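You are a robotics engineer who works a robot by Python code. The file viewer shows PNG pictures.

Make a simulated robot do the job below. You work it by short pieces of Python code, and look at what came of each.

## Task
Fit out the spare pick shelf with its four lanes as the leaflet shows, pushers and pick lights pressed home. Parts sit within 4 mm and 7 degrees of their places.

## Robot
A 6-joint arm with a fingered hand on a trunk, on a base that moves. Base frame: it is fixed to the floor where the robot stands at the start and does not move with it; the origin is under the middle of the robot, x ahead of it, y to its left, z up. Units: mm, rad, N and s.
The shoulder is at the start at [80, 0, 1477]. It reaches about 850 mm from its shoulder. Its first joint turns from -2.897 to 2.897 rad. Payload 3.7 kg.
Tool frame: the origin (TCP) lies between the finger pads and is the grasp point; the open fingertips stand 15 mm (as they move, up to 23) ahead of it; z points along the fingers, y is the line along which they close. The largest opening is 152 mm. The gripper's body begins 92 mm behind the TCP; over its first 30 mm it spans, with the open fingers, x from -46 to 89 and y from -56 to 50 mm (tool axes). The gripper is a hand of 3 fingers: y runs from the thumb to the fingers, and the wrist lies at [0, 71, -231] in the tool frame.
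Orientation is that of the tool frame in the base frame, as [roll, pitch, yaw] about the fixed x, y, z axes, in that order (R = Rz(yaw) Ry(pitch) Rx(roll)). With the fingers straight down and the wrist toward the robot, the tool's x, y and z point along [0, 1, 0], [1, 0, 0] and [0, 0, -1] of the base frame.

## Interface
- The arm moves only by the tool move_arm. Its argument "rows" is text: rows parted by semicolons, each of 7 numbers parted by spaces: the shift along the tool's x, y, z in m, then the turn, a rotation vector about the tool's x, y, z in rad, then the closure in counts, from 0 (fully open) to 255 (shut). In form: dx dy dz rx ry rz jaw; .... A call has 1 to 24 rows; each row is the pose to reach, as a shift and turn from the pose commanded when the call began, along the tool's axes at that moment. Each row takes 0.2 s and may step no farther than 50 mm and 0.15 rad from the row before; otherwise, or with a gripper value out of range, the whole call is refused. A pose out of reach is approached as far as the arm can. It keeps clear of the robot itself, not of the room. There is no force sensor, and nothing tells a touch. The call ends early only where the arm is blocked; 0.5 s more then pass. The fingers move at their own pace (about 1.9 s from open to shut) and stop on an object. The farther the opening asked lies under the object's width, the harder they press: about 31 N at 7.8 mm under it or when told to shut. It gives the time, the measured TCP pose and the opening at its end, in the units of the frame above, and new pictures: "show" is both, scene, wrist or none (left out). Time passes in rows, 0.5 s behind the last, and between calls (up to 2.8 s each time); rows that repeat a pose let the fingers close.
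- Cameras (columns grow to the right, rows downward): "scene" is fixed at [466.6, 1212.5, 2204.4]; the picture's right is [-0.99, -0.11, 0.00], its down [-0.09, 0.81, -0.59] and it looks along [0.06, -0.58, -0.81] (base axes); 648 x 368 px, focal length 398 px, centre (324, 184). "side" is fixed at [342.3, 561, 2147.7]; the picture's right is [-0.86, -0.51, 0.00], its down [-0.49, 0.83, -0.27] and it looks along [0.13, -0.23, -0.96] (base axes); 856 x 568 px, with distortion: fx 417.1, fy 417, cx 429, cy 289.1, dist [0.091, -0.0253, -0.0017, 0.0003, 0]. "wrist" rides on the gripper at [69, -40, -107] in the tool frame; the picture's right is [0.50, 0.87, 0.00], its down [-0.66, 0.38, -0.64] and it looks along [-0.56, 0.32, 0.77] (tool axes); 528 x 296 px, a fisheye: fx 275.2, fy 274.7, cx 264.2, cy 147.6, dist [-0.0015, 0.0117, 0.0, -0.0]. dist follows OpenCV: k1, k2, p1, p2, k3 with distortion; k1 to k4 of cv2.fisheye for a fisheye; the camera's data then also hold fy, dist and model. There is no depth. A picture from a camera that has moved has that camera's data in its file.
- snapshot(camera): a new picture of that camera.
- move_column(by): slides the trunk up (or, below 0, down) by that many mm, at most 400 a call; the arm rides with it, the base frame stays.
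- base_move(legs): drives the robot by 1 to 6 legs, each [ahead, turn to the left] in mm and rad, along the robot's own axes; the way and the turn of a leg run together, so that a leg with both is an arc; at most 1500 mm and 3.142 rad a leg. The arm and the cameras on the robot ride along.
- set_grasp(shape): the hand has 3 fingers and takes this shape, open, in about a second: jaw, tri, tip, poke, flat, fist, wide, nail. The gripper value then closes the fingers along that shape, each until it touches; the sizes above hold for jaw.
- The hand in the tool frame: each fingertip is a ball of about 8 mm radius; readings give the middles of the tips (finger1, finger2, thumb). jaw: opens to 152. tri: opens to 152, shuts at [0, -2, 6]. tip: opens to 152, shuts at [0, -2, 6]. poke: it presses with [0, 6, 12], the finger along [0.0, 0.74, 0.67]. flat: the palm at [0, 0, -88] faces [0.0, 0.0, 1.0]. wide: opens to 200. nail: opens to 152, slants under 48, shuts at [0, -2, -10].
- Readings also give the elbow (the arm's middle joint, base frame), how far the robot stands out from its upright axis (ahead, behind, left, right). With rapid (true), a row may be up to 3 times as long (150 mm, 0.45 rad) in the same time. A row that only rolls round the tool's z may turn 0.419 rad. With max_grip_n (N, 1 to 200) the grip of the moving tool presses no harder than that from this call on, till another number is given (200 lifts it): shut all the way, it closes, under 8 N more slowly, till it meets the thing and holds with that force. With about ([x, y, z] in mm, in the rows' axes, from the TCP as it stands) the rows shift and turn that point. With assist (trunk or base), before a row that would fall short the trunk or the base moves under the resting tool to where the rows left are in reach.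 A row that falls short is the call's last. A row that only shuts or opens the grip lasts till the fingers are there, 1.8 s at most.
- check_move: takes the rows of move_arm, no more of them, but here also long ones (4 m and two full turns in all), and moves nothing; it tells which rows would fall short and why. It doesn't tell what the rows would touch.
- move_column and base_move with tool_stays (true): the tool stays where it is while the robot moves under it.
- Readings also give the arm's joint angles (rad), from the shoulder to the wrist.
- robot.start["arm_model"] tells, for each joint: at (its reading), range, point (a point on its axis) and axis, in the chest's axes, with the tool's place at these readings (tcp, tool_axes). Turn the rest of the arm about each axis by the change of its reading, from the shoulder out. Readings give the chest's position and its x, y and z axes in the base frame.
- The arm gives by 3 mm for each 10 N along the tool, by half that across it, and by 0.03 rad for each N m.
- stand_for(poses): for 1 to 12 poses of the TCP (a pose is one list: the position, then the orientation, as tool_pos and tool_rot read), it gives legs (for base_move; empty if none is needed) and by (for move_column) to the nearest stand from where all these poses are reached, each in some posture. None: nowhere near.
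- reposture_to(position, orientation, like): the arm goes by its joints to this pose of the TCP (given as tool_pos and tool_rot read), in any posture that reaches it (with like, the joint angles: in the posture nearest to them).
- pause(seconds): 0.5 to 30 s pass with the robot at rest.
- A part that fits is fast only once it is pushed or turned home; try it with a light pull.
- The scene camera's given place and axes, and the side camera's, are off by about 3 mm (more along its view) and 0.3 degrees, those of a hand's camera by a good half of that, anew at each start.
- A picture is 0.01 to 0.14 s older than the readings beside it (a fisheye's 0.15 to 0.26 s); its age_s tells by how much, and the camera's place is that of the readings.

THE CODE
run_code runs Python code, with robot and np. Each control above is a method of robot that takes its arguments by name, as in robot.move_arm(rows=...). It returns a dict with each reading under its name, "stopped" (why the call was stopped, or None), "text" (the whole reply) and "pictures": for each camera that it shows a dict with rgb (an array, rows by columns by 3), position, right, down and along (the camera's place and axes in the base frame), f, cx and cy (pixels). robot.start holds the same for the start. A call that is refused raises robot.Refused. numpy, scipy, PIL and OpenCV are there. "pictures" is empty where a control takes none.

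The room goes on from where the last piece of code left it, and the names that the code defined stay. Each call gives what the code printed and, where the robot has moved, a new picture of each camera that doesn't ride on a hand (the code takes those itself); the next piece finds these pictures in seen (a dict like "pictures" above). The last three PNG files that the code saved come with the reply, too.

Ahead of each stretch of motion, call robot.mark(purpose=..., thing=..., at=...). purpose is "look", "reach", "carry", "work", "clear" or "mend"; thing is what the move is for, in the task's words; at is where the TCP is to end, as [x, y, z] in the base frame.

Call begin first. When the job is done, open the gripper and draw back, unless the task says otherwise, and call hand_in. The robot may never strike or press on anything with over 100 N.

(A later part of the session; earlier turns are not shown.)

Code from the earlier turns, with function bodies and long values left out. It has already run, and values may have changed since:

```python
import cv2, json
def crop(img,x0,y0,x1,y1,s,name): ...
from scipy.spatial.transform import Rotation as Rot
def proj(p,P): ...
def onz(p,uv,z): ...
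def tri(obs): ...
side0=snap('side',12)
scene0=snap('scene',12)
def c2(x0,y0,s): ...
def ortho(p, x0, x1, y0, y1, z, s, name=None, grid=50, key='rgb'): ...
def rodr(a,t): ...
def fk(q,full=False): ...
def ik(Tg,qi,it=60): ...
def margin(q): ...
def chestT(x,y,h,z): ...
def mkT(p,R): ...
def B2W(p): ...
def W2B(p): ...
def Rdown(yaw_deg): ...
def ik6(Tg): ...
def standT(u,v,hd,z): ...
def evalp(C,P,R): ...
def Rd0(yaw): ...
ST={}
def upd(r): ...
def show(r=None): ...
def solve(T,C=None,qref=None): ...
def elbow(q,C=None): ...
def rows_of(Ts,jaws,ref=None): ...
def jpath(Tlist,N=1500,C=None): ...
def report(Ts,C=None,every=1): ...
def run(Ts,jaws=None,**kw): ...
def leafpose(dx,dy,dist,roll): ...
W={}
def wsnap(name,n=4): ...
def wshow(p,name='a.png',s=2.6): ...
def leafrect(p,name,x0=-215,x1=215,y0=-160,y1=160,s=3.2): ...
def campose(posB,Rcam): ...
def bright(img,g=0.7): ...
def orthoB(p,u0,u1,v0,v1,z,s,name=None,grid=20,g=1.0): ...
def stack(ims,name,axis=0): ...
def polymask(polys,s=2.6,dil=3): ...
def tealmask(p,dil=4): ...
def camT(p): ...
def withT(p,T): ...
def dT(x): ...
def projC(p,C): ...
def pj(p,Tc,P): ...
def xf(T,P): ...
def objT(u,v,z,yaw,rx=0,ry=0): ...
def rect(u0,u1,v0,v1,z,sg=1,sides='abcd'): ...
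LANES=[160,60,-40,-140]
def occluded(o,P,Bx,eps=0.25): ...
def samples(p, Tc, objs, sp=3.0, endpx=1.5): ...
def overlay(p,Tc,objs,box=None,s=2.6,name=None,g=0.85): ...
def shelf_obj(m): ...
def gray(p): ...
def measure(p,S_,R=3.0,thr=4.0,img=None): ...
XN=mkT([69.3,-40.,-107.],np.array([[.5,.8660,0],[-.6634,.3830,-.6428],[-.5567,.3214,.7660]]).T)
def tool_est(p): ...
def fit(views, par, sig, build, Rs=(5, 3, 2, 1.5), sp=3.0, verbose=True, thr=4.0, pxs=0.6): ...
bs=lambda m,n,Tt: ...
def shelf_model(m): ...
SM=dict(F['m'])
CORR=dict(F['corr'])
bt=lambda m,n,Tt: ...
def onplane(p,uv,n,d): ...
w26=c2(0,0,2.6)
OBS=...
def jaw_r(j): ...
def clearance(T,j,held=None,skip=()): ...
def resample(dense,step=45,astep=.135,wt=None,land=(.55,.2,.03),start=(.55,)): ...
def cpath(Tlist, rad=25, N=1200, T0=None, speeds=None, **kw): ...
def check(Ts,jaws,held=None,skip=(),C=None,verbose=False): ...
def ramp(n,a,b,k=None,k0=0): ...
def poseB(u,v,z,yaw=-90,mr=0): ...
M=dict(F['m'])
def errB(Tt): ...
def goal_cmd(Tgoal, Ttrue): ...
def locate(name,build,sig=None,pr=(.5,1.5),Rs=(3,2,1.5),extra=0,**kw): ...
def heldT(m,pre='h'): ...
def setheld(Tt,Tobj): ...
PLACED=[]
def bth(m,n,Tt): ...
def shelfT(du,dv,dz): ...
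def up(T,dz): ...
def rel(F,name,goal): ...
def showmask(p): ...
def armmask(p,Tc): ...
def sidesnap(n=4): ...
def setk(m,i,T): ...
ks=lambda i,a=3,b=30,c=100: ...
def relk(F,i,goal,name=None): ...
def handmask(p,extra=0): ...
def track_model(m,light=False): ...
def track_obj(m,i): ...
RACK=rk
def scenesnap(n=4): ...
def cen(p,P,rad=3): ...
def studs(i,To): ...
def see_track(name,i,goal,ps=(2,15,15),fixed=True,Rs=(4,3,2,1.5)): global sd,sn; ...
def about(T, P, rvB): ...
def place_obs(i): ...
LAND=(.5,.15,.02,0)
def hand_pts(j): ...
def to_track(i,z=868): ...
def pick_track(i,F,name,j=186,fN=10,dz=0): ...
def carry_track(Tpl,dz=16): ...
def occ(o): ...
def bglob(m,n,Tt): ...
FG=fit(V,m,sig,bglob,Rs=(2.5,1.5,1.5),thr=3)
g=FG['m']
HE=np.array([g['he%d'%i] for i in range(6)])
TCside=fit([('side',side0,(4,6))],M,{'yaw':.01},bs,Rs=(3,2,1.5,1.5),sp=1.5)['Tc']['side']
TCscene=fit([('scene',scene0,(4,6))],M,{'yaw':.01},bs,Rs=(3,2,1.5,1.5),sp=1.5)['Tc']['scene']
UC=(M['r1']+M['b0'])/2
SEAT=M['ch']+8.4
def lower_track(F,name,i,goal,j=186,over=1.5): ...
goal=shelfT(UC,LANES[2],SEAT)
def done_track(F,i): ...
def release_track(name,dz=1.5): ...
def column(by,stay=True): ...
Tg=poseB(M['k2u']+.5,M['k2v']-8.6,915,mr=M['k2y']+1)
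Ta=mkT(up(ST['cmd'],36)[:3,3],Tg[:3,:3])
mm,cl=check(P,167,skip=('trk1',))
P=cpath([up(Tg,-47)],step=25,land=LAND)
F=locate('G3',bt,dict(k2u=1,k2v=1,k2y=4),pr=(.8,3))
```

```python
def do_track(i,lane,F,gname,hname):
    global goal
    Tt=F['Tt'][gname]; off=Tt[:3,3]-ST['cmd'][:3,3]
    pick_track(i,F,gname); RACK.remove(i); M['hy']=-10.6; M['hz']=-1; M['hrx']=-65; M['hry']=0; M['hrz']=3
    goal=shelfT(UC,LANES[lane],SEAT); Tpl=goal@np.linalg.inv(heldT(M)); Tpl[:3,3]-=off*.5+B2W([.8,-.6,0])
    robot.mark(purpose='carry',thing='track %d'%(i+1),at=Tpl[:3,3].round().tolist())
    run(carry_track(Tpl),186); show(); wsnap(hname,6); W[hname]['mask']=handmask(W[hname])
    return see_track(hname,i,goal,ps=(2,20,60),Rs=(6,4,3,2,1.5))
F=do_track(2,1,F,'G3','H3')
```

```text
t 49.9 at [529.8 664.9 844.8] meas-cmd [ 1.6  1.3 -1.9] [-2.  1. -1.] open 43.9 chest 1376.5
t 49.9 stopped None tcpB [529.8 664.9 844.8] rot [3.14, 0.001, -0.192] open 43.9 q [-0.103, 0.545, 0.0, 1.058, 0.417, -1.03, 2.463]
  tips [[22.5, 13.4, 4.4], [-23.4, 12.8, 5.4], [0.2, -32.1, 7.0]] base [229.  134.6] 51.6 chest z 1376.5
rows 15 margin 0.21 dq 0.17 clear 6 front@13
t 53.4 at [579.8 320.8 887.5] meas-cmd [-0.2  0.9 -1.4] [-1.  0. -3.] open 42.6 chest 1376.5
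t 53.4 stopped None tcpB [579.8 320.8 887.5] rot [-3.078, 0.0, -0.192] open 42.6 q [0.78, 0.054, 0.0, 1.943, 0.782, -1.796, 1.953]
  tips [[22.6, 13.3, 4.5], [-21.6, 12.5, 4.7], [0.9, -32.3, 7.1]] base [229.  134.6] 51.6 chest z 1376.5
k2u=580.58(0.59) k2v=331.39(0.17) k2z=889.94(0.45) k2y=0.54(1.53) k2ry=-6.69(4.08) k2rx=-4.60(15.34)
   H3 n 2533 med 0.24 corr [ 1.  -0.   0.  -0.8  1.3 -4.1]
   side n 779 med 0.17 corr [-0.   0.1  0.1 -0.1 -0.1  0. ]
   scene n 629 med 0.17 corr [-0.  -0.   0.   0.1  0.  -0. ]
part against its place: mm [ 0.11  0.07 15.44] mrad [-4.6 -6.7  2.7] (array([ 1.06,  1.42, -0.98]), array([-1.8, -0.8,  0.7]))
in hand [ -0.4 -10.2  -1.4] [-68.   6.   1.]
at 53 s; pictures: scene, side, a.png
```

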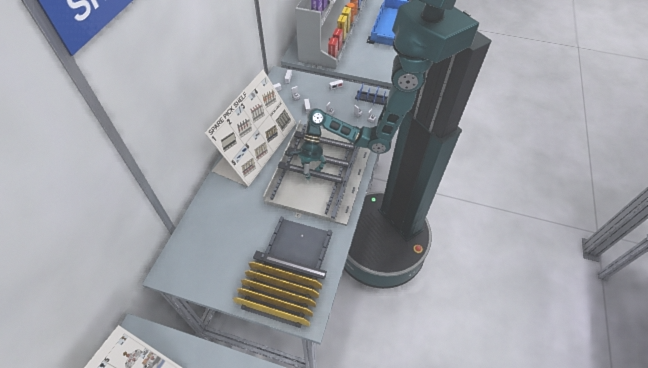

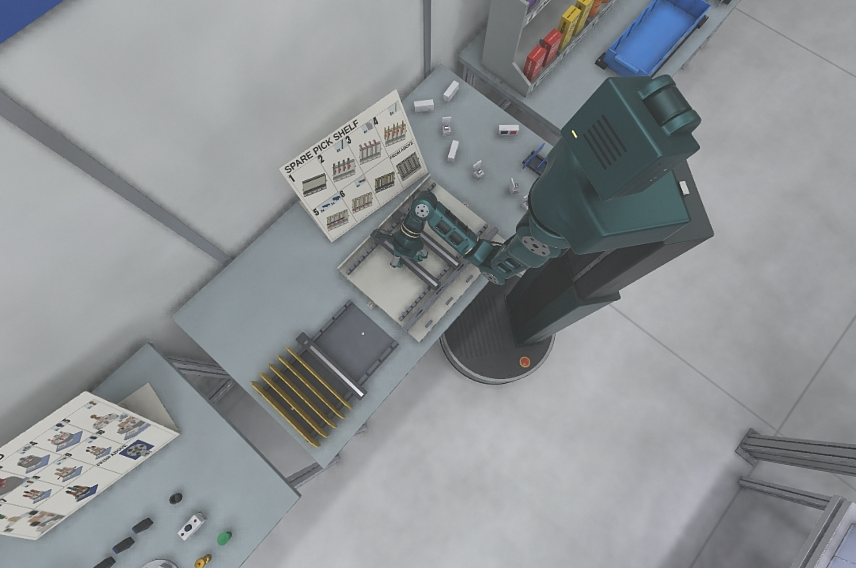

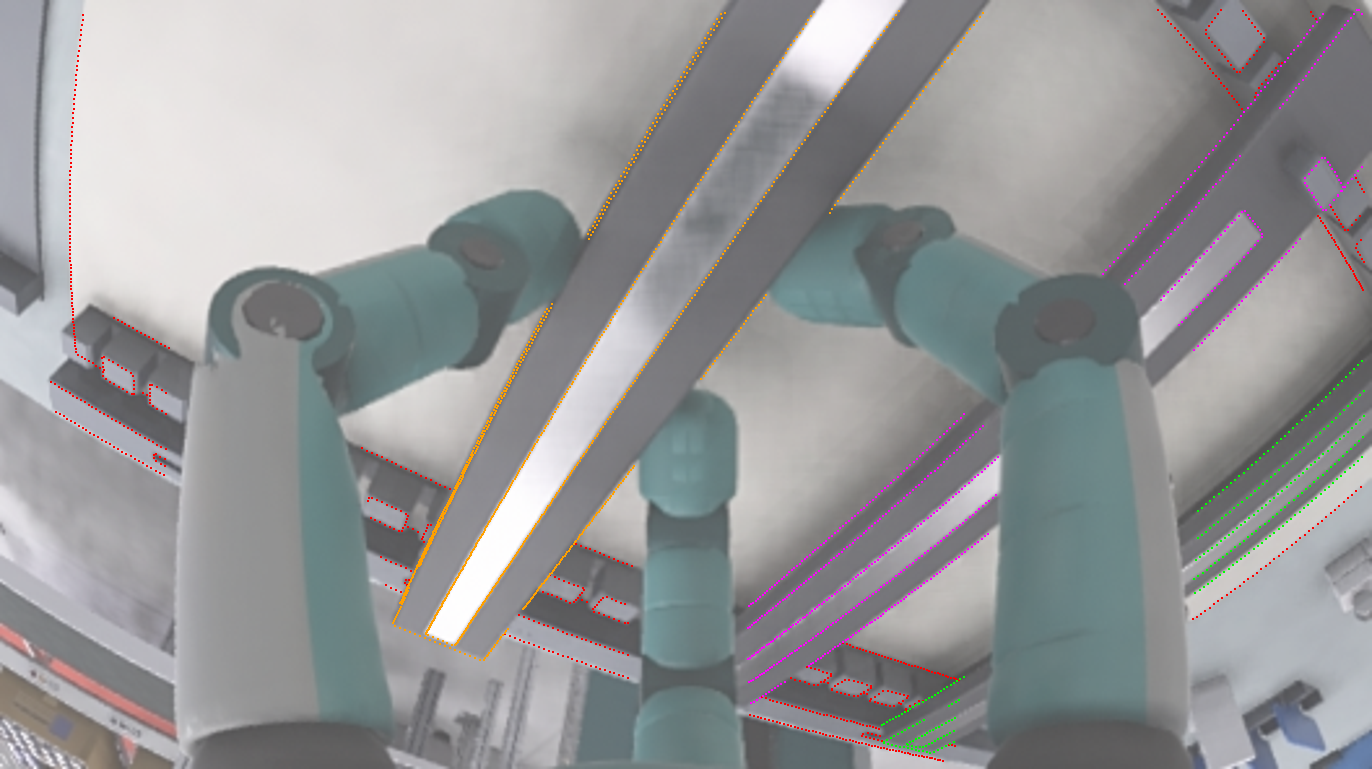

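```python
Tfin=lower_track(F,'H3',2,goal,over=1.0)
wsnap('H3b',6); W['H3b']['mask']=handmask(W['H3b']); F=see_track('H3b',2,goal,ps=(2,20,30))
def wcam(name,corr=None): 
    p=W[name]; return withT(p,tool_est(p)@dT(np.zeros(6) if corr is None else corr)@XN@dT(HE))
pv=wcam('via',CORR['via']); pg=wcam('G3',[1.1,-.2,-.6,.6,-.3,-1.1]); sdd=withT(side0,TCside); snn=withT(scene0,TCscene)
def vplane(p,u0,u1,z0,z1,v,s):
    U,Z=np.meshgrid(u0+(np.arange(int((u1-u0)*s))+.5)/s,z1-(np.arange(int((z1-z0)*s))+.5)/s); uv=proj(p,B2W(np.c_[U.ravel(),np.full(U.size,v),Z.ravel()])).astype(np.float32)
    im=cv2.remap(p['rgb'],uv[:,0].reshape(U.shape),uv[:,1].reshape(U.shape),cv2.INTER_CUBIC)
    for x in np.arange(np.ceil(u0/20)*20,u1,20): c=int((x-u0)*s); cv2.line(im,(c,0),(c,10),(255,0,0),1); cv2.putText(im,str(int(x)),(c-12,22),0,.4,(255,0,0),1)
    for z in np.arange(np.ceil(z0/10)*10,z1,10): r=int((z1-z)*s); cv2.line(im,(0,r),(10,r),(255,0,0),1); cv2.putText(im,str(int(z)),(12,r+4),0,.4,(255,0,0),1)
    return im
stack([vplane(pv,370,690,815,905,776,4),vplane(wcam('G2'),370,690,815,905,776,4),vplane(snn,370,690,815,905,919,4)],'b.png')
orthoB(sdd,370,700,740,950,880,3.2,'c.png');
```

```text
t 55.5 at [579.7 320.2 871.9] meas-cmd [-0.1  0.1 -0.4] [-2.  1.  1.] open 42.5 chest 1376.6
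k2u=580.38(0.55) k2v=332.16(0.16) k2z=874.80(0.45) k2y=-1.01(1.47) k2ry=-6.51(3.98) k2rx=-13.33(13.14)
   H3b n 2368 med 0.28 corr [-0.7 -0.7  0.4 -0.4  2.9 -2. ]
   side n 790 med 0.18 corr [-0.   0.   0.1 -0.1 -0.   0. ]
   scene n 619 med 0.16 corr [ 0. -0.  0.  0.  0. -0.]
part against its place: mm [-0.1   0.84  0.3 ] mrad [-13.3  -6.5   1.1] (array([-0.22,  1.69, -0.47]), array([-2.5, -2.9,  2.3]))
in hand [  0.8 -10.5  -2.3] [-80.  10.   1.]
at 55 s; pictures: scene, side, a.png, b.png, c.png
```

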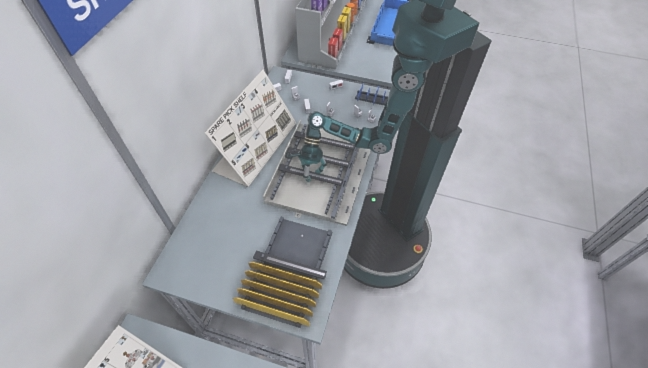

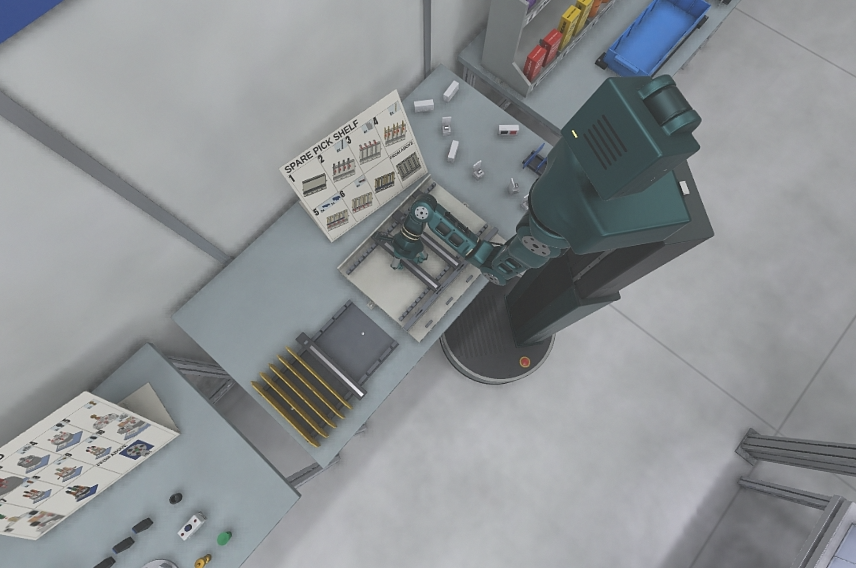

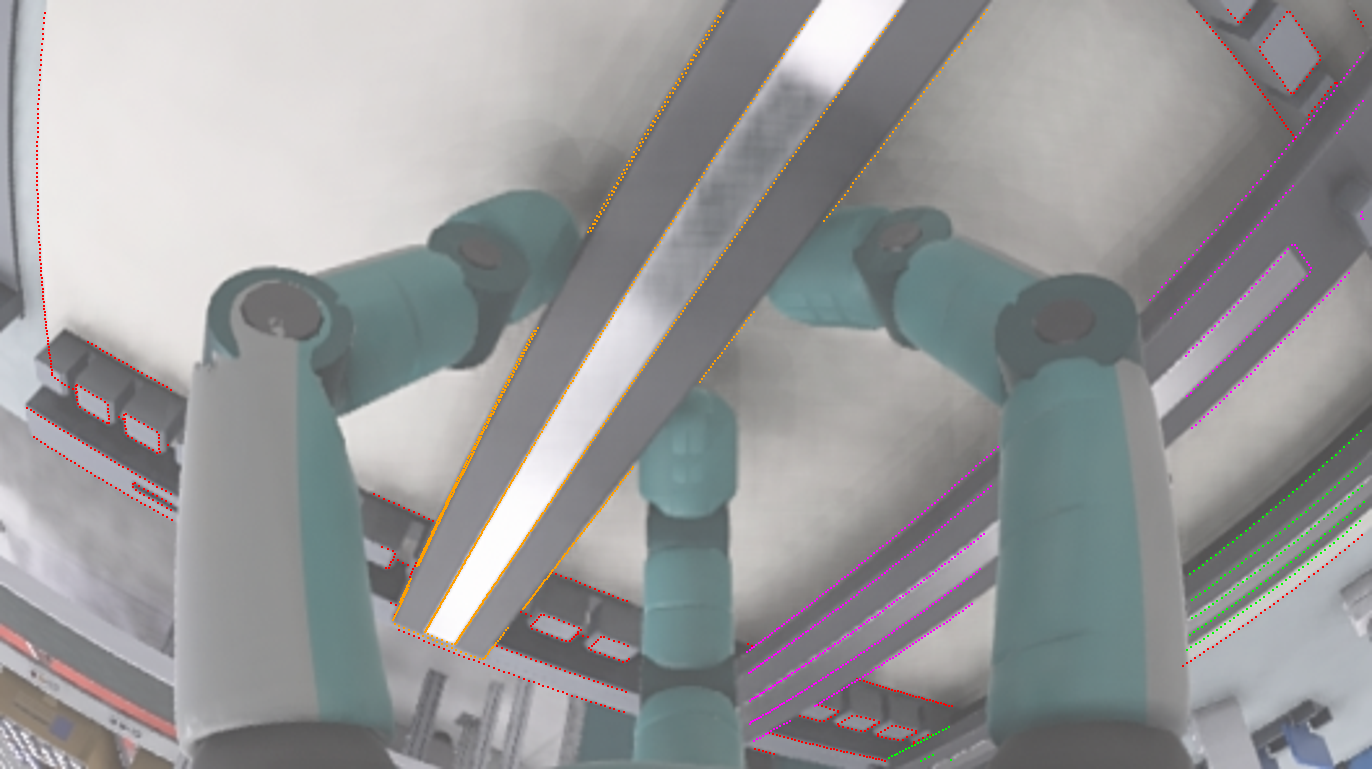

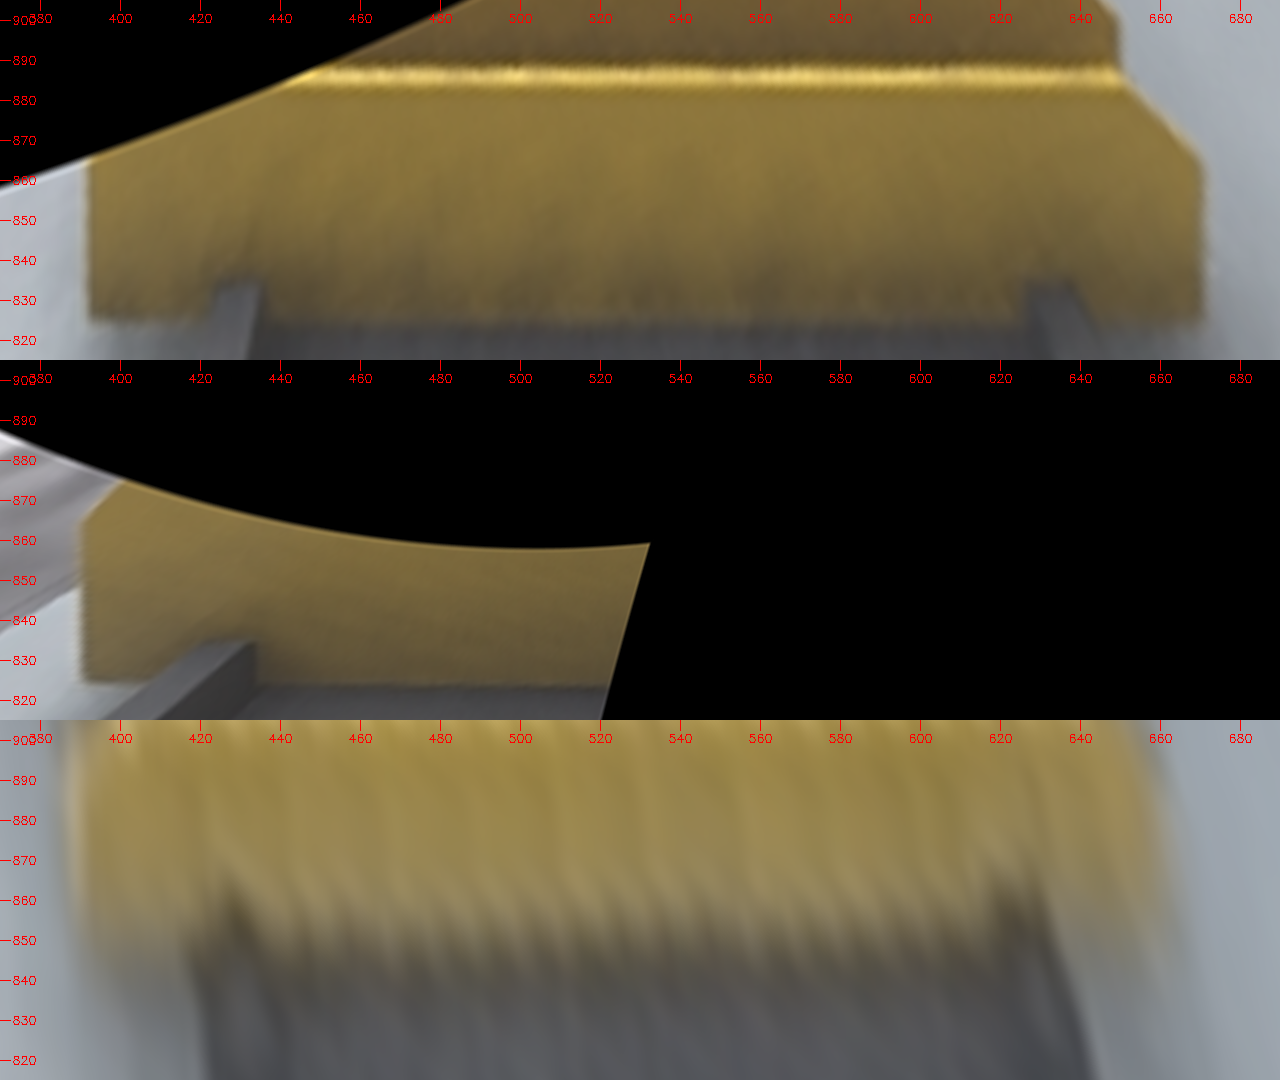

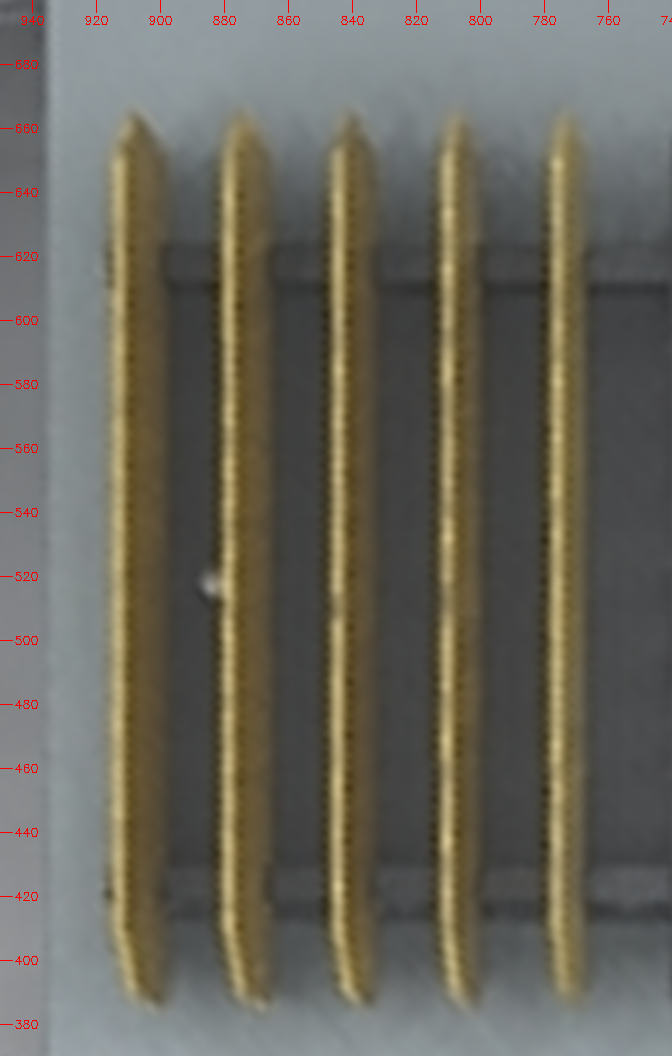

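```python
done_track(F,2)
def div_model(m):
    L=m['dL']/2;t=m['dT']/2;H=m['dH'];c=m['dC']; E=[]
    pr=[(-L,0),(L,0),(L,H-c),(L-c,H),(-L+c,H),(-L,H-c)]
    for sg in(-1,1):
        for k in range(6):
            a,b=pr[k],pr[(k+1)%6]
            E.append([(a[0],sg*t,a[1]),(b[0],sg*t,b[1]),(0,-sg,0) if k==3 else (0,0,0)])
    return np.array(E,float),np.array([[(-L,-t,0),(L,t,H-c)],[(-L+c,-t,0),(L-c,t,H)],[(-L+c/2,-t,0),(L-c/2,t,H-c/2)]],float)
def gobj(m,pre,model): return (objT(m[pre+'u'],m[pre+'v'],m[pre+'z'],m[pre+'y'],m.get(pre+'rx',0),m.get(pre+'ry',0)),*model(m))
def gs(pre,a=3,b=30,c=100): return {pre+'u':a,pre+'v':a,pre+'z':a,pre+'y':b,pre+'ry':b,pre+'rx':c}
M.update(dL=277,dT=3,dH=60,dC=20)
for i in range(5): M.update({'d%du'%i:530,'d%dv'%i:776.5+34*i,'d%dz'%i:823.5,'d%dy'%i:-2,'d%drx'%i:0,'d%dry'%i:0})
def bdv(m,n,Tt):
    RACKs={'via':[0,1,2,3],'side':[0,1,2,3],'scene':[0,1,2,3],'G2':[1,2,3],'G3':[2,3]}[n]
    o=[shelf_obj(m)]+[gobj(m,'d%d'%i,div_model) for i in range(5)]
    for i in RACKs: o.append((objT(529.6,565.5+54*i,M['tz'],-2),*track_model(m)))
    return o
sig=dict(dL=1.5,dT=.5,dH=1.5,dC=1)
for i in range(5): sig.update({'d%du'%i:2,'d%dv'%i:2,'d%dz'%i:1,'d%dy'%i:4,'d%drx'%i:20})
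FD=fit([('via',W['via'],(2,5),CORR['via']),('G2',W['G2'],(.6,2)),('G3',W['G3'],(.6,2)),('side',sdd,(.3,.3)),('scene',snn,(.3,.3))],M,sig,bdv,Rs=(3,2,1.5,1.5),thr=3)
overlay(W['G3'],FD['Tc']['G3'],bdv(FD['m'],'G3',0),box=(0,0,260,220),s=4,name='a.png');overlay(W['via'],FD['Tc']['via'],bdv(FD['m'],'via',0),box=(70,0,320,100),s=5,name='b.png')
pT=withT(W['G3'],XN@dT(HE))
for nm,uv,x in(('distal joint',(462,238),9.5),('mid joint',(264,308),11),('outer distal',(413,237),8),('outer mid',(192,312),9)):
    print(nm,onplane(pT,[w26(*uv)],np.array([1.,0,0]),x).round(1))
```

```text
dL=277.01(0.41) dT=3.44(0.14) dH=61.92(0.45) dC=20.21(0.33) d0u=529.78(0.26) d0v=776.17(0.32) d0z=824.18(0.43) d0y=-2.81(1.55) d0rx=12.04(5.92) d1u=529.70(0.31) d1v=809.80(0.44) d1z=824.38(0.45) d1y=-2.66(1.74) d1rx=7.28(8.17) d2u=530.29(0.45) d2v=843.62(0.65) d2z=824.07(0.54) d2y=-1.40(2.40) d2rx=2.88(11.34) d3u=530.35(0.48) d3v=877.68(0.65) d3z=823.94(0.59) d3y=-1.57(2.41) d3rx=4.62(11.30) d4u=531.26(0.63) d4v=911.31(0.62) d4z=824.37(0.72) d4y=-1.50(2.57) d4rx=-3.36(10.92)
   via n 1272 med 0.17 corr [-0.5 -0.4  0.1  5.5  1.9  2.7]
   G2 n 1442 med 0.22 corr [-0.2  0.2 -0.6 -0.7 -1.  -2.5]
   G3 n 1343 med 0.35 corr [ 1.  -0.1 -0.6  0.2  0.  -1.8]
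   side n 1413 med 0.16 corr [-0.   0.1  0.  -0.1 -0.  -0. ]
   scene n 1036 med 0.23 corr [-0.   0.1 -0.1 -0.2 -0.1 -0.1]
distal joint [[  9.5 -44.3 -13.3]]
mid joint [[ 11.  -61.5 -45.9]]
outer distal [[  8.  -51.1 -16.2]]
outer mid [[  9.  -69.3 -49.3]]
at 55 s; pictures: a.png, b.png
```

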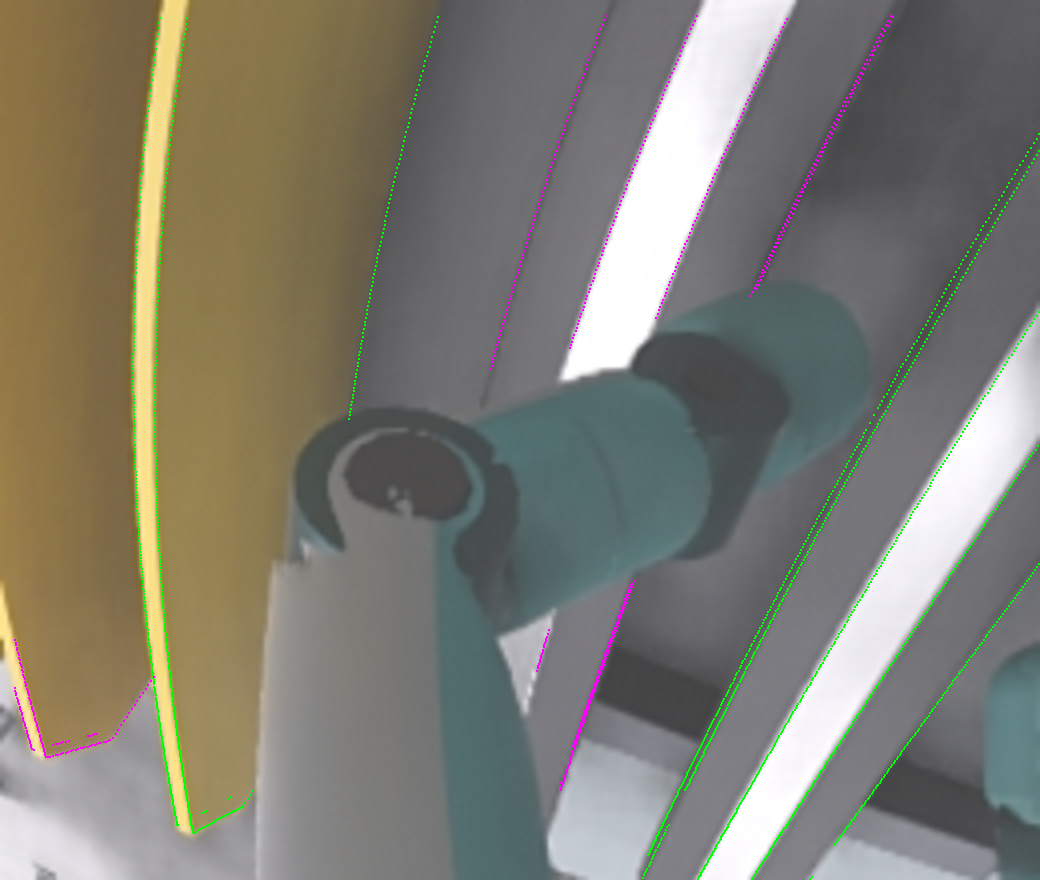

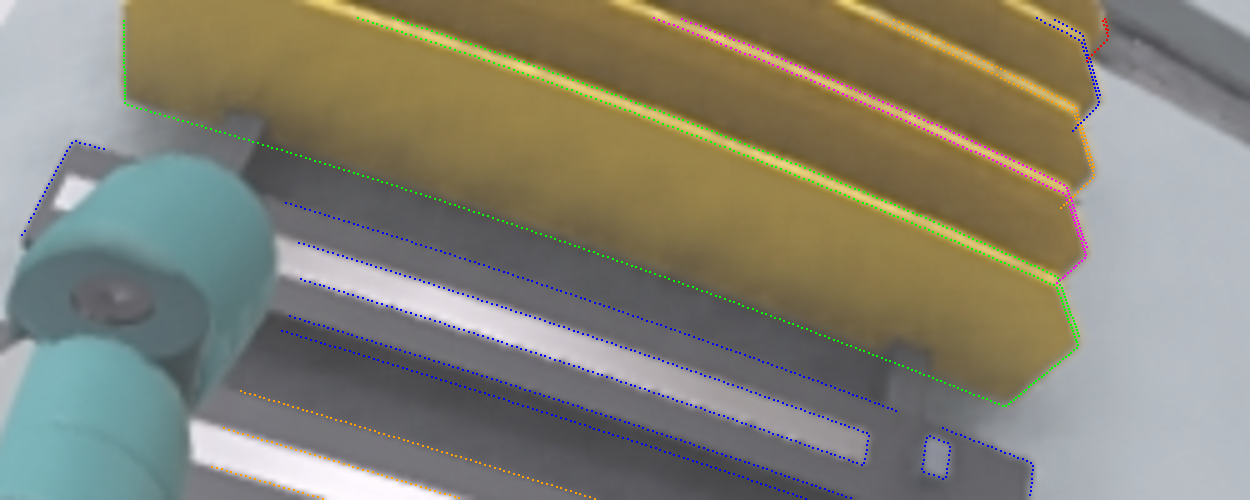

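```python
for k in list(sig): M[k]=FD['m'][k]
M['dT']=3.2
OBS['divs']=[(391,774,820),(669,914,886)]; OBS['tracks']=[(390,712,820),(669,744,848)]; OBS['trackstuds']=[(629,720,820),(640,735,857)]
def rollB(T,mr,P=None): return about(T,T[:3,3] if P is None else P,[mr,0,0])
def hand_pts(j):
    r=jaw_r(j); P=[]; rm=np.interp(r,[8,12,34,40,84],[53,55,61.5,64,71]); rd=np.interp(r,[8,12,34,84],[9,10,10,0])
    for a in np.radians([30,150,270]):
        d=np.array([np.cos(a),np.sin(a),0]); A=d*(r+.5)+[0,0,6]; B_=d*(r+rd)+[0,0,-13.5]; C_=d*rm+[0,0,-46]
        P+=[(*A,8.5),(*(A+B_)/2,9),(*B_,9.5)]+[(*(B_+(C_-B_)*f),9.5) for f in(.25,.5,.75)]+[(*C_,11)]
    P+=[(69,-40,-112,22),(0,0,-125,55),(0,40,-190,55),(0,71,-231,60)]
    return np.array(P)
for roll in(80,120,160):
    Tg=rollB(poseB(529.6,727.8+7.2,847,yaw=-30),roll,B2W([529.6,727.8,843]))
    print(roll,clearance(Tg,167,skip=('tracks','bench')))
    Tp=rollB(poseB(580.5,431.3+10,874,yaw=-30),roll,B2W([580.5,431.3,870]))
    for dzc in(100,70,40,0,-30,-60,-90,-120):
        C=up(ST['C'],dzc); out=[]
        for T in(Tg,up(Tg,60),up(Tp,30),Tp):
            q=solve(T,C); out.append(None if q is None else float(round(margin(q),2)))
        print('  ',dzc,out)
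```

```text
80 (np.float64(4.43280899912741), 'divs')
   100 [None, None, 0.11, 0.21]
   70 [None, None, 0.02, 0.11]
   40 [None, None, -0.06, 0.02]
   0 [None, None, -0.16, -0.09]
   -30 [None, None, -0.23, -0.16]
   -60 [None, 0.42, -0.3, -0.23]
   -90 [None, 0.38, -0.35, -0.3]
   -120 [0.42, 0.3, -0.4, -0.35]
120 (np.float64(6.409319471062368), 'divs')
   100 [None, None, 0.11, 0.21]
   70 [None, None, 0.02, 0.11]
   40 [None, None, -0.06, 0.02]
   0 [None, None, -0.16, -0.08]
   -30 [None, 0.28, -0.22, -0.16]
   -60 [None, 0.45, -0.28, -0.22]
   -90 [0.28, 0.36, -0.34, -0.28]
   -120 [0.45, 0.29, -0.38, -0.34]
160 (np.float64(8.469848255955238), 'divs')
   100 [None, None, 0.11, 0.21]
   70 [None, None, 0.03, 0.11]
   40 [None, None, -0.05, 0.03]
   0 [None, None, -0.15, -0.08]
   -30 [None, 0.5, -0.21, -0.15]
   -60 [None, 0.43, -0.27, -0.21]
   -90 [0.5, 0.35, -0.32, -0.27]
   -120 [0.43, 0.28, -0.37, -0.32]
at 55 s; pictures: none, as the robot has not moved
```

```python
release_track('track 3',1.0)
R4=Rot.from_rotvec(B2W([.12,0,0])).as_matrix()@Rdown(-30-.1)
c4=np.array([-.866*8.05,.5*8.05,6.])
def grasp4(u,v,z): return mkT(B2W([u,v,z])-R4@c4,R4)
Tg4=grasp4(529.7,727.8,840.3); print(W2B(xf(Tg4,[[29.7,17.15,6],[-29.7,17.15,6],[0,-34.3,6]])).round(1),clearance(Tg4,167,skip=('tracks','bench')))
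Th=up(Tg4,128); Th[:3,3]-=B2W([1,1.8,0]); Ta=up(ST['cmd'],36)
P=cpath([Ta,Th],rad=18,speeds=[22,45],land=(.5,.15)); mm,cl=check(P,167,skip=('trk2',)); assert mm>.03 and cl>5
robot.mark(purpose='reach',thing='track 4',at=Tg4[:3,3].round().tolist())
run(P,167); column(-100,stay=False); wsnap('G4',4)
def bt(m,n,Tt): return [shelf_obj(m)]+[track_obj(m,i) for i in range(4)]+[gobj(m,'d%d'%i,div_model) for i in range(5)]
F=locate('G4',bt,dict(k3u=1,k3v=1,k3y=4),pr=(1.5,4)); print(errB(F['Tt']['G4'])); overlay(W['G4'],F['Tc']['G4'],bt(F['m'],0,0),name='a.png',g=.7);
```

```text
t 56.4 at [579.4 320.  871.7] meas-cmd [-0.4 -0.1 -1.6] [-2.  1.  1.] open 54.1 chest 1376.5
[[559.4 752.8 843.3]
 [529.7 701.7 837.2]
 [500.  752.9 843.3]] (np.float64(5.629346656569691), 'divs')
rows 13 margin 0.16 dq 0.27 clear 18 deck@0
t 59.4 at [528.8 733.  974.4] meas-cmd [ 0.1 -0.2 -0.8] [-4.  6.  3.] open 54.0 chest 1376.5
t 61.1 stopped None tcpB [528.3 734.2 873.7] rot [-3.078, -0.101, 0.851] open 54.0 q [-0.086, 0.99, 0.0, 0.637, 0.766, -1.58, 1.497]
  tips [[29.4, 17.9, 6.0], [-30.1, 16.8, 6.4], [0.2, -34.9, 6.1]] base [229.  134.6] 51.6 chest z 1276.5
meas-cmd (array([-0.43,  0.97, -1.52]), array([-0.8,  4.1, -0.7]))
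k3u=529.42(0.24) k3v=727.95(0.12) k3y=-0.42(1.42)
   G4 n 872 med 0.24 corr [ 0.3  0.6 -0.3  2.1  0.5  0.2]
(array([ 0.53,  1.44, -0.49]), array([ 0.6,  5.9, -0.4]))
at 61 s; pictures: scene, side, a.png
```

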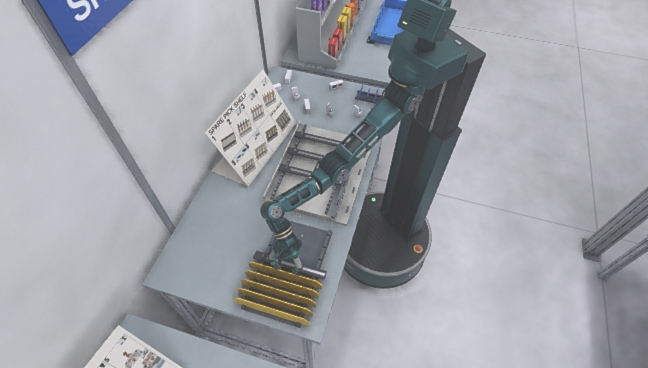

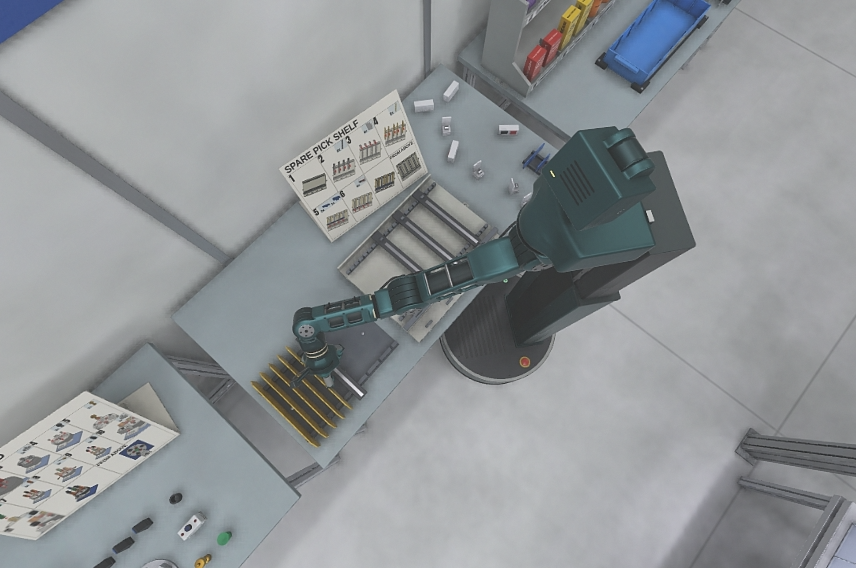

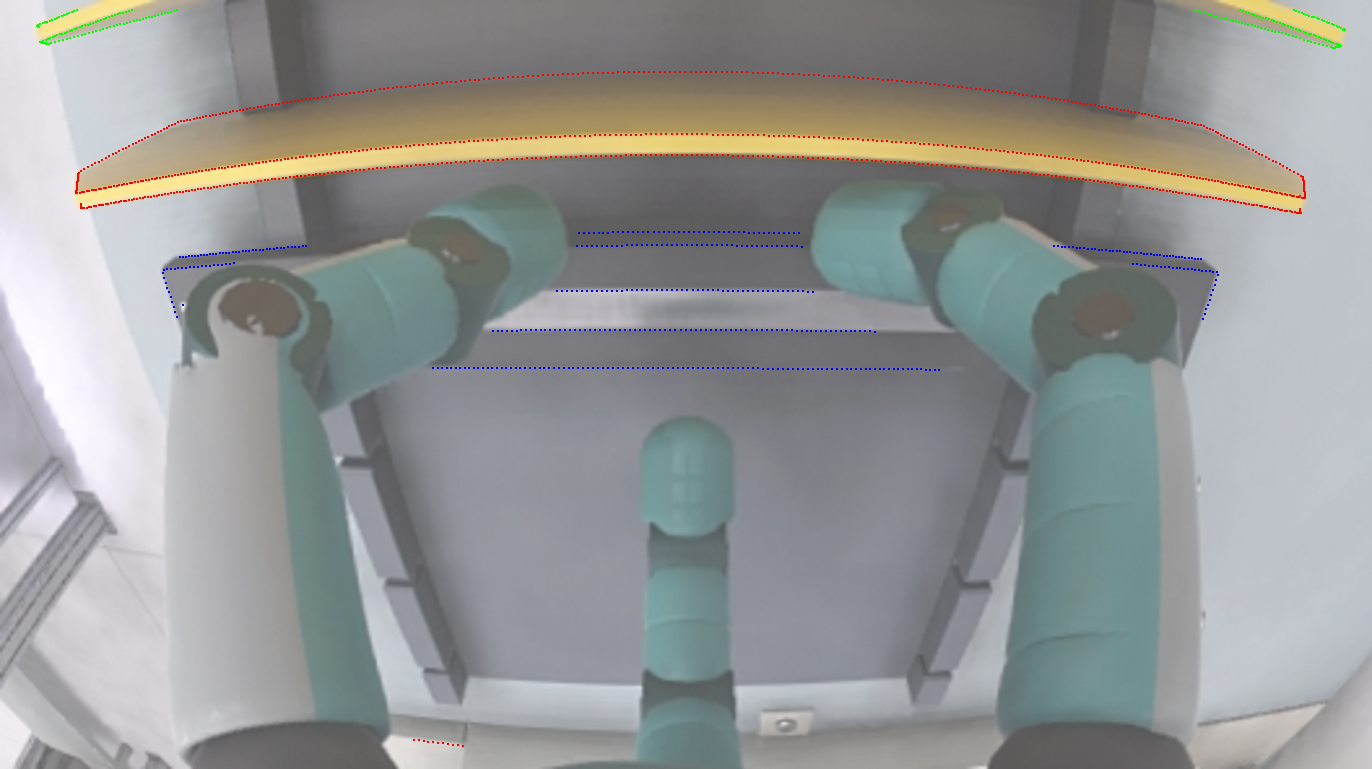

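```python
Tt=F['Tt']['G4']; To=track_obj(F['m'],3)[0]; off=np.linalg.inv(ST['cmd'])@Tt
Tg=goal_cmd(grasp4(F['m']['k3u'],F['m']['k3v'],840.3),Tt); print(margin(solve(Tg)),solve(Tg))
P=cpath([Tg],step=12,land=(.35,),start=()); print(robot.check_move(rows=rows_of(P,[167]*len(P)))['text'])
run(P+[Tg],[167]*len(P)+[186],max_grip_n=10); show(); wshow(wsnap('G4b',3))
setheld(Tg@off,To); print({k:round(M[k],1) for k in('hx','hy','hz','hrx','hry','hrz')})
```

```text
0.46595604080595154 [-0.08834413  1.0078238   0.          0.50086604  0.76089489 -1.48764579
  1.41397169]
every row is in reach
fingertips at the last pose, as now bent (base frame): [[692.0, 632.0, 842.0], [652.0, 588.0, 836.0], [632.0, 644.0, 842.0]]
t 63.1 at [528.9 735.8 845.3] meas-cmd [-0.   2.  -2.4] [1. 2. 1.] open 42.5 chest 1277.8
t 63.1 stopped None tcpB [528.9 735.8 845.3] rot [-3.084, -0.106, 0.854] open 42.5 q [-0.087, 1.009, 0.0, 0.489, 0.766, -1.477, 1.403]
  tips [[23.0, 13.2, 5.2], [-26.1, 15.0, 5.8], [-1.0, -25.5, 4.7]] base [229.  134.6] 51.6 chest z 1277.8
{'hx': np.float64(-6.3), 'hy': np.float64(3.6), 'hz': np.float64(-0.2), 'hrx': np.float64(-108.9), 'hry': np.float64(-62.7), 'hrz': np.float64(1044.6)}
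at 63 s; pictures: scene, side, a.png
```

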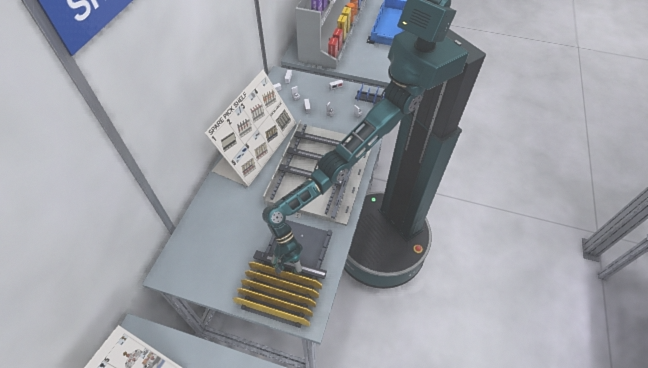

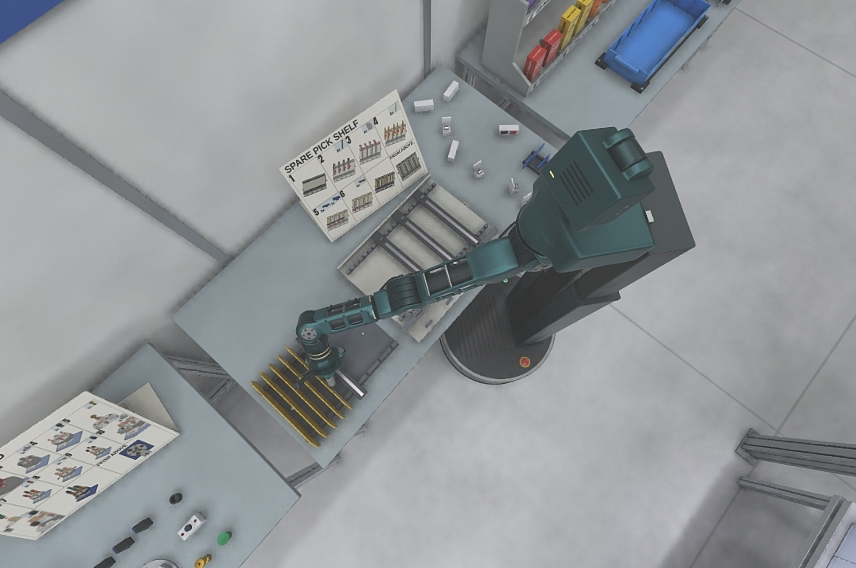

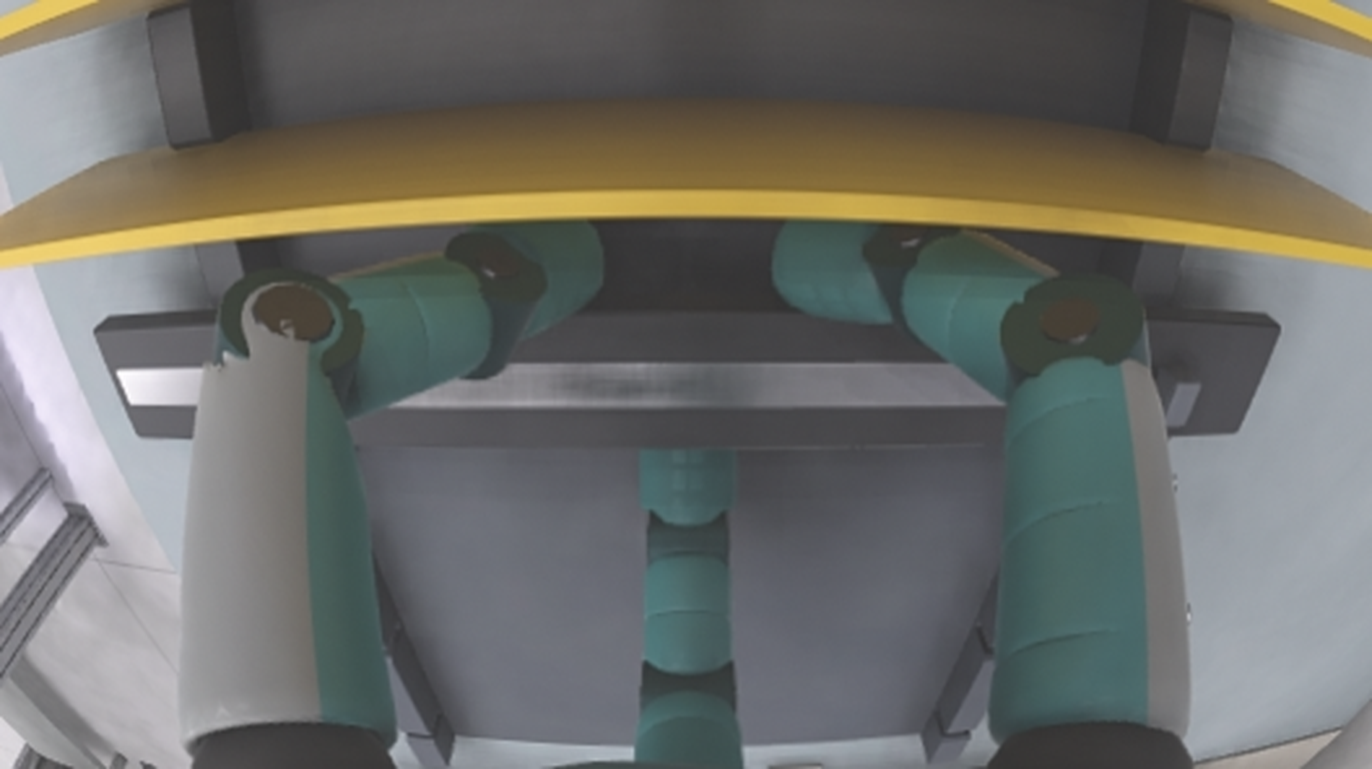

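```python
RACK.remove(3); print(ST['r']['trunk travel left (down, up)'])
goal=shelfT(UC,LANES[0],SEAT); M['hx']-=1.3; M['hy']+=.75
Tpl=goal@np.linalg.inv(heldT(M))
robot.mark(purpose='carry',thing='track 4',at=Tpl[:3,3].round().tolist())
column(198,stay=False); ST['cmd']=ST['T'].copy()
Tb=up(Tpl,36); Tb[:3,3]+=B2W([-2,22,0]); Tc_=up(Tpl,17)
HT4=np.c_[xf(heldT(M),[(x,0,z) for x in np.linspace(-132,132,12) for z in(-4,-12)]),np.full(24,4.5)]
P=cpath([Tb,Tc_],rad=20,speeds=[45,20],land=LAND); mm,cl=check(P,180,HT4,skip=('tracks','trackstuds','back'),verbose=True)
wshow(wsnap('G4c',3))
```

```text
[-637.0, 203.0]
t 66.0 stopped None tcpB [ 529.7  733.9 1042.9] rot [-3.084, -0.106, 0.854] open 36.6 q [-0.087, 1.012, 0.0, 0.483, 0.764, -1.478, 1.403]
  tips [[23.0, 13.2, 5.2], [-20.3, 11.6, 5.3], [-0.2, -26.5, 6.5]] base [229.  134.6] 51.6 chest z 1474.8
meas-cmd (array([ 0.77,  0.11, -2.81]), array([1.1, 2.4, 1.2]))
0 [ 533.3  714.  1033.3] 180 [-0.06  0.91  0.66  0.76 -1.55  1.44] m 0.45 141 divs
1 [ 539.7  678.3 1016. ] 180 [-0.01  0.78  0.87  0.76 -1.64  1.45] m 0.36 140 divs
2 [546.2 642.5 998.7] 180 [ 0.04  0.67  1.01  0.77 -1.7   1.44] m 0.30 150 divs
3 [552.6 606.8 981.4] 180 [ 0.1   0.59  1.1   0.77 -1.75  1.4 ] m 0.26 136 deck
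4 [559.1 571.  964. ] 180 [ 0.17  0.51  1.17  0.77 -1.79  1.35] m 0.22 102 front
5 [565.5 535.3 946.7] 180 [ 0.24  0.45  1.21  0.76 -1.82  1.29] m 0.19 68 front
6 [572.  499.5 929.4] 180 [ 0.31  0.4   1.23  0.74 -1.85  1.21] m 0.16 45 front
7 [578.2 464.1 911.5] 180 [ 0.39  0.36  1.22  0.72 -1.87  1.11] m 0.14 27 front
8 [579.9 449.  900. ] 180 [ 0.42  0.35  1.2   0.71 -1.86  1.06] m 0.14 15 front
9 [580.5 442.2 894.1] 180 [ 0.44  0.34  1.19  0.7  -1.86  1.04] m 0.15 9 front
10 [580.7 440.3 892.5] 180 [ 0.44  0.34  1.18  0.7  -1.86  1.03] m 0.15 8 front
11 [580.7 440.1 892.3] 180 [ 0.45  0.34  1.18  0.7  -1.86  1.03] m 0.15 7 front
12 [580.7 440.1 892.3] 180 [ 0.45  0.34  1.18  0.7  -1.86  1.03] m 0.15 7 front
rows 13 margin 0.14 dq 0.21 clear 7 front@11
at 67 s; pictures: scene, side, a.png
```

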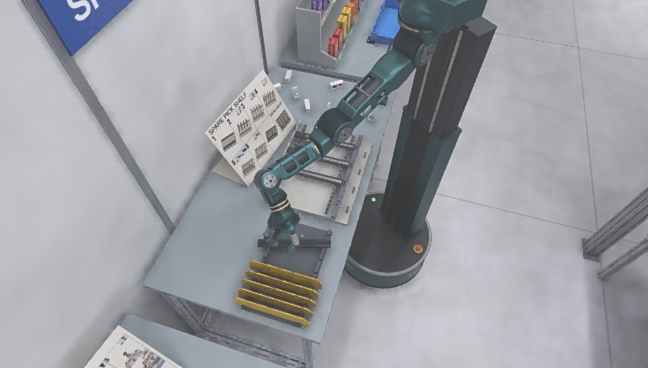

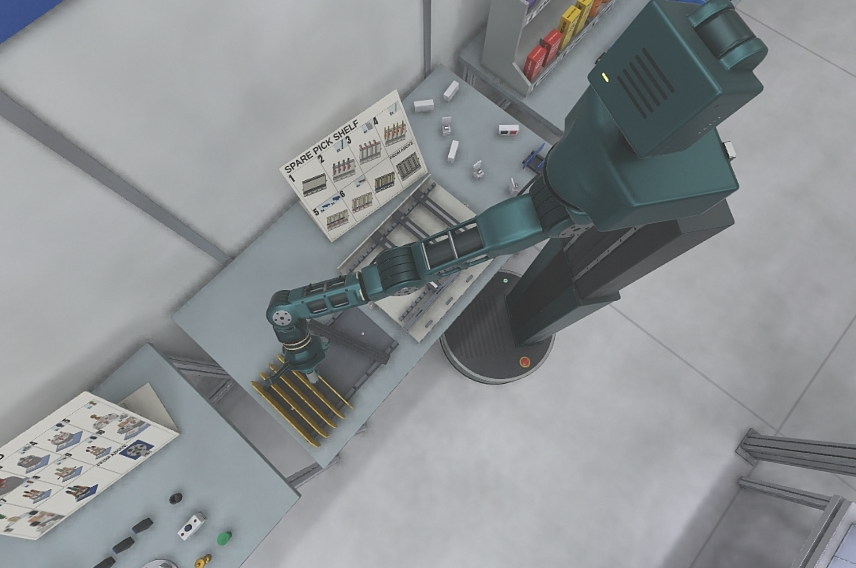

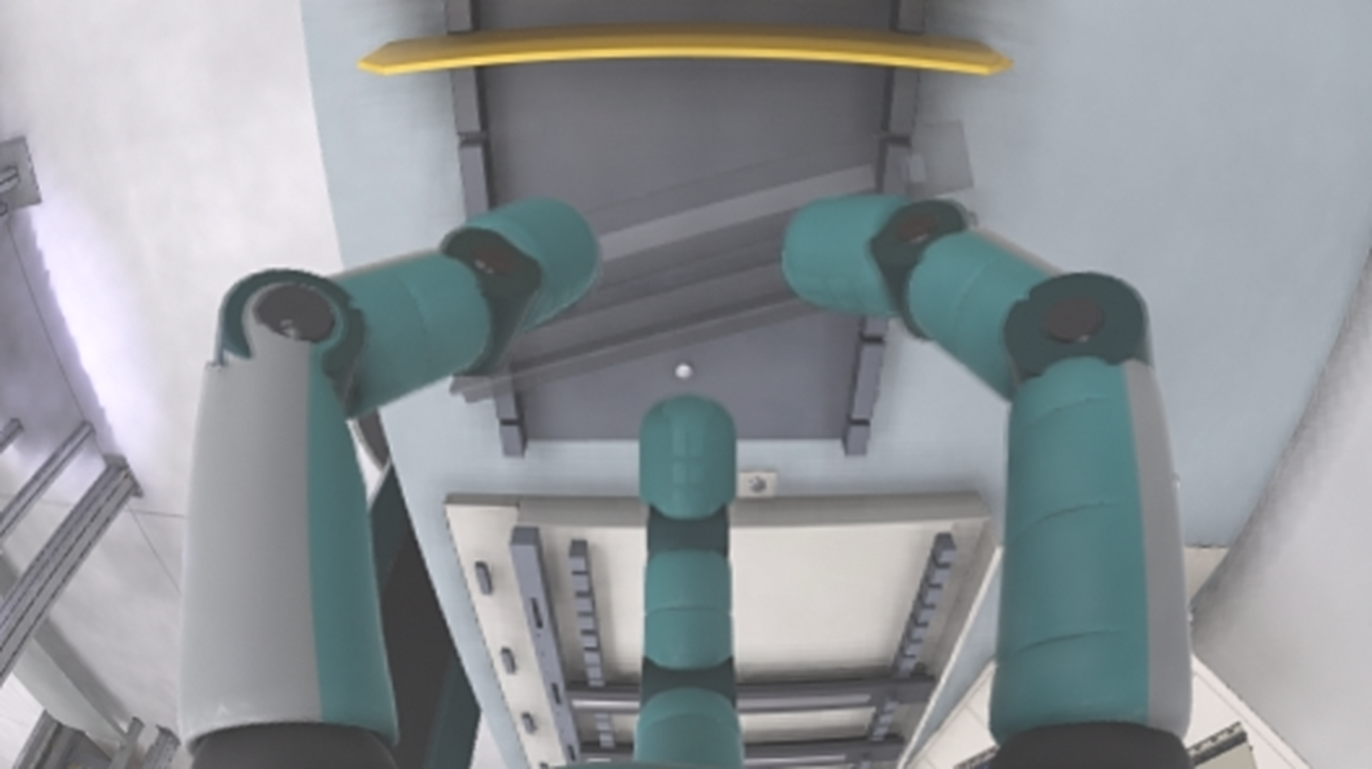

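```python
r=upd(robot.pause(seconds=0.5)); show()
wshow(wsnap('D1',5),'a.png'); sd=sidesnap(6); sn=scenesnap(6)
crop(bright(sd['rgb'],.7),270,280,420,410,8,'b.png'); crop(bright(sn['rgb'],.7),235,205,350,290,10,'c.png')
```

```text
t 67.3 stopped None tcpB [ 529.6  733.8 1043.3] rot [-3.083, -0.108, 0.852] open 41.1 q [-0.087, 1.012, 0.0, 0.483, 0.764, -1.478, 1.403]
  tips [[25.0, 15.2, 6.2], [-25.1, 13.9, 5.8], [-0.5, -29.5, 5.0]] base [229.  134.6] 51.6 chest z 1474.8
at 67 s; pictures: scene, side, a.png, b.png, c.png
```

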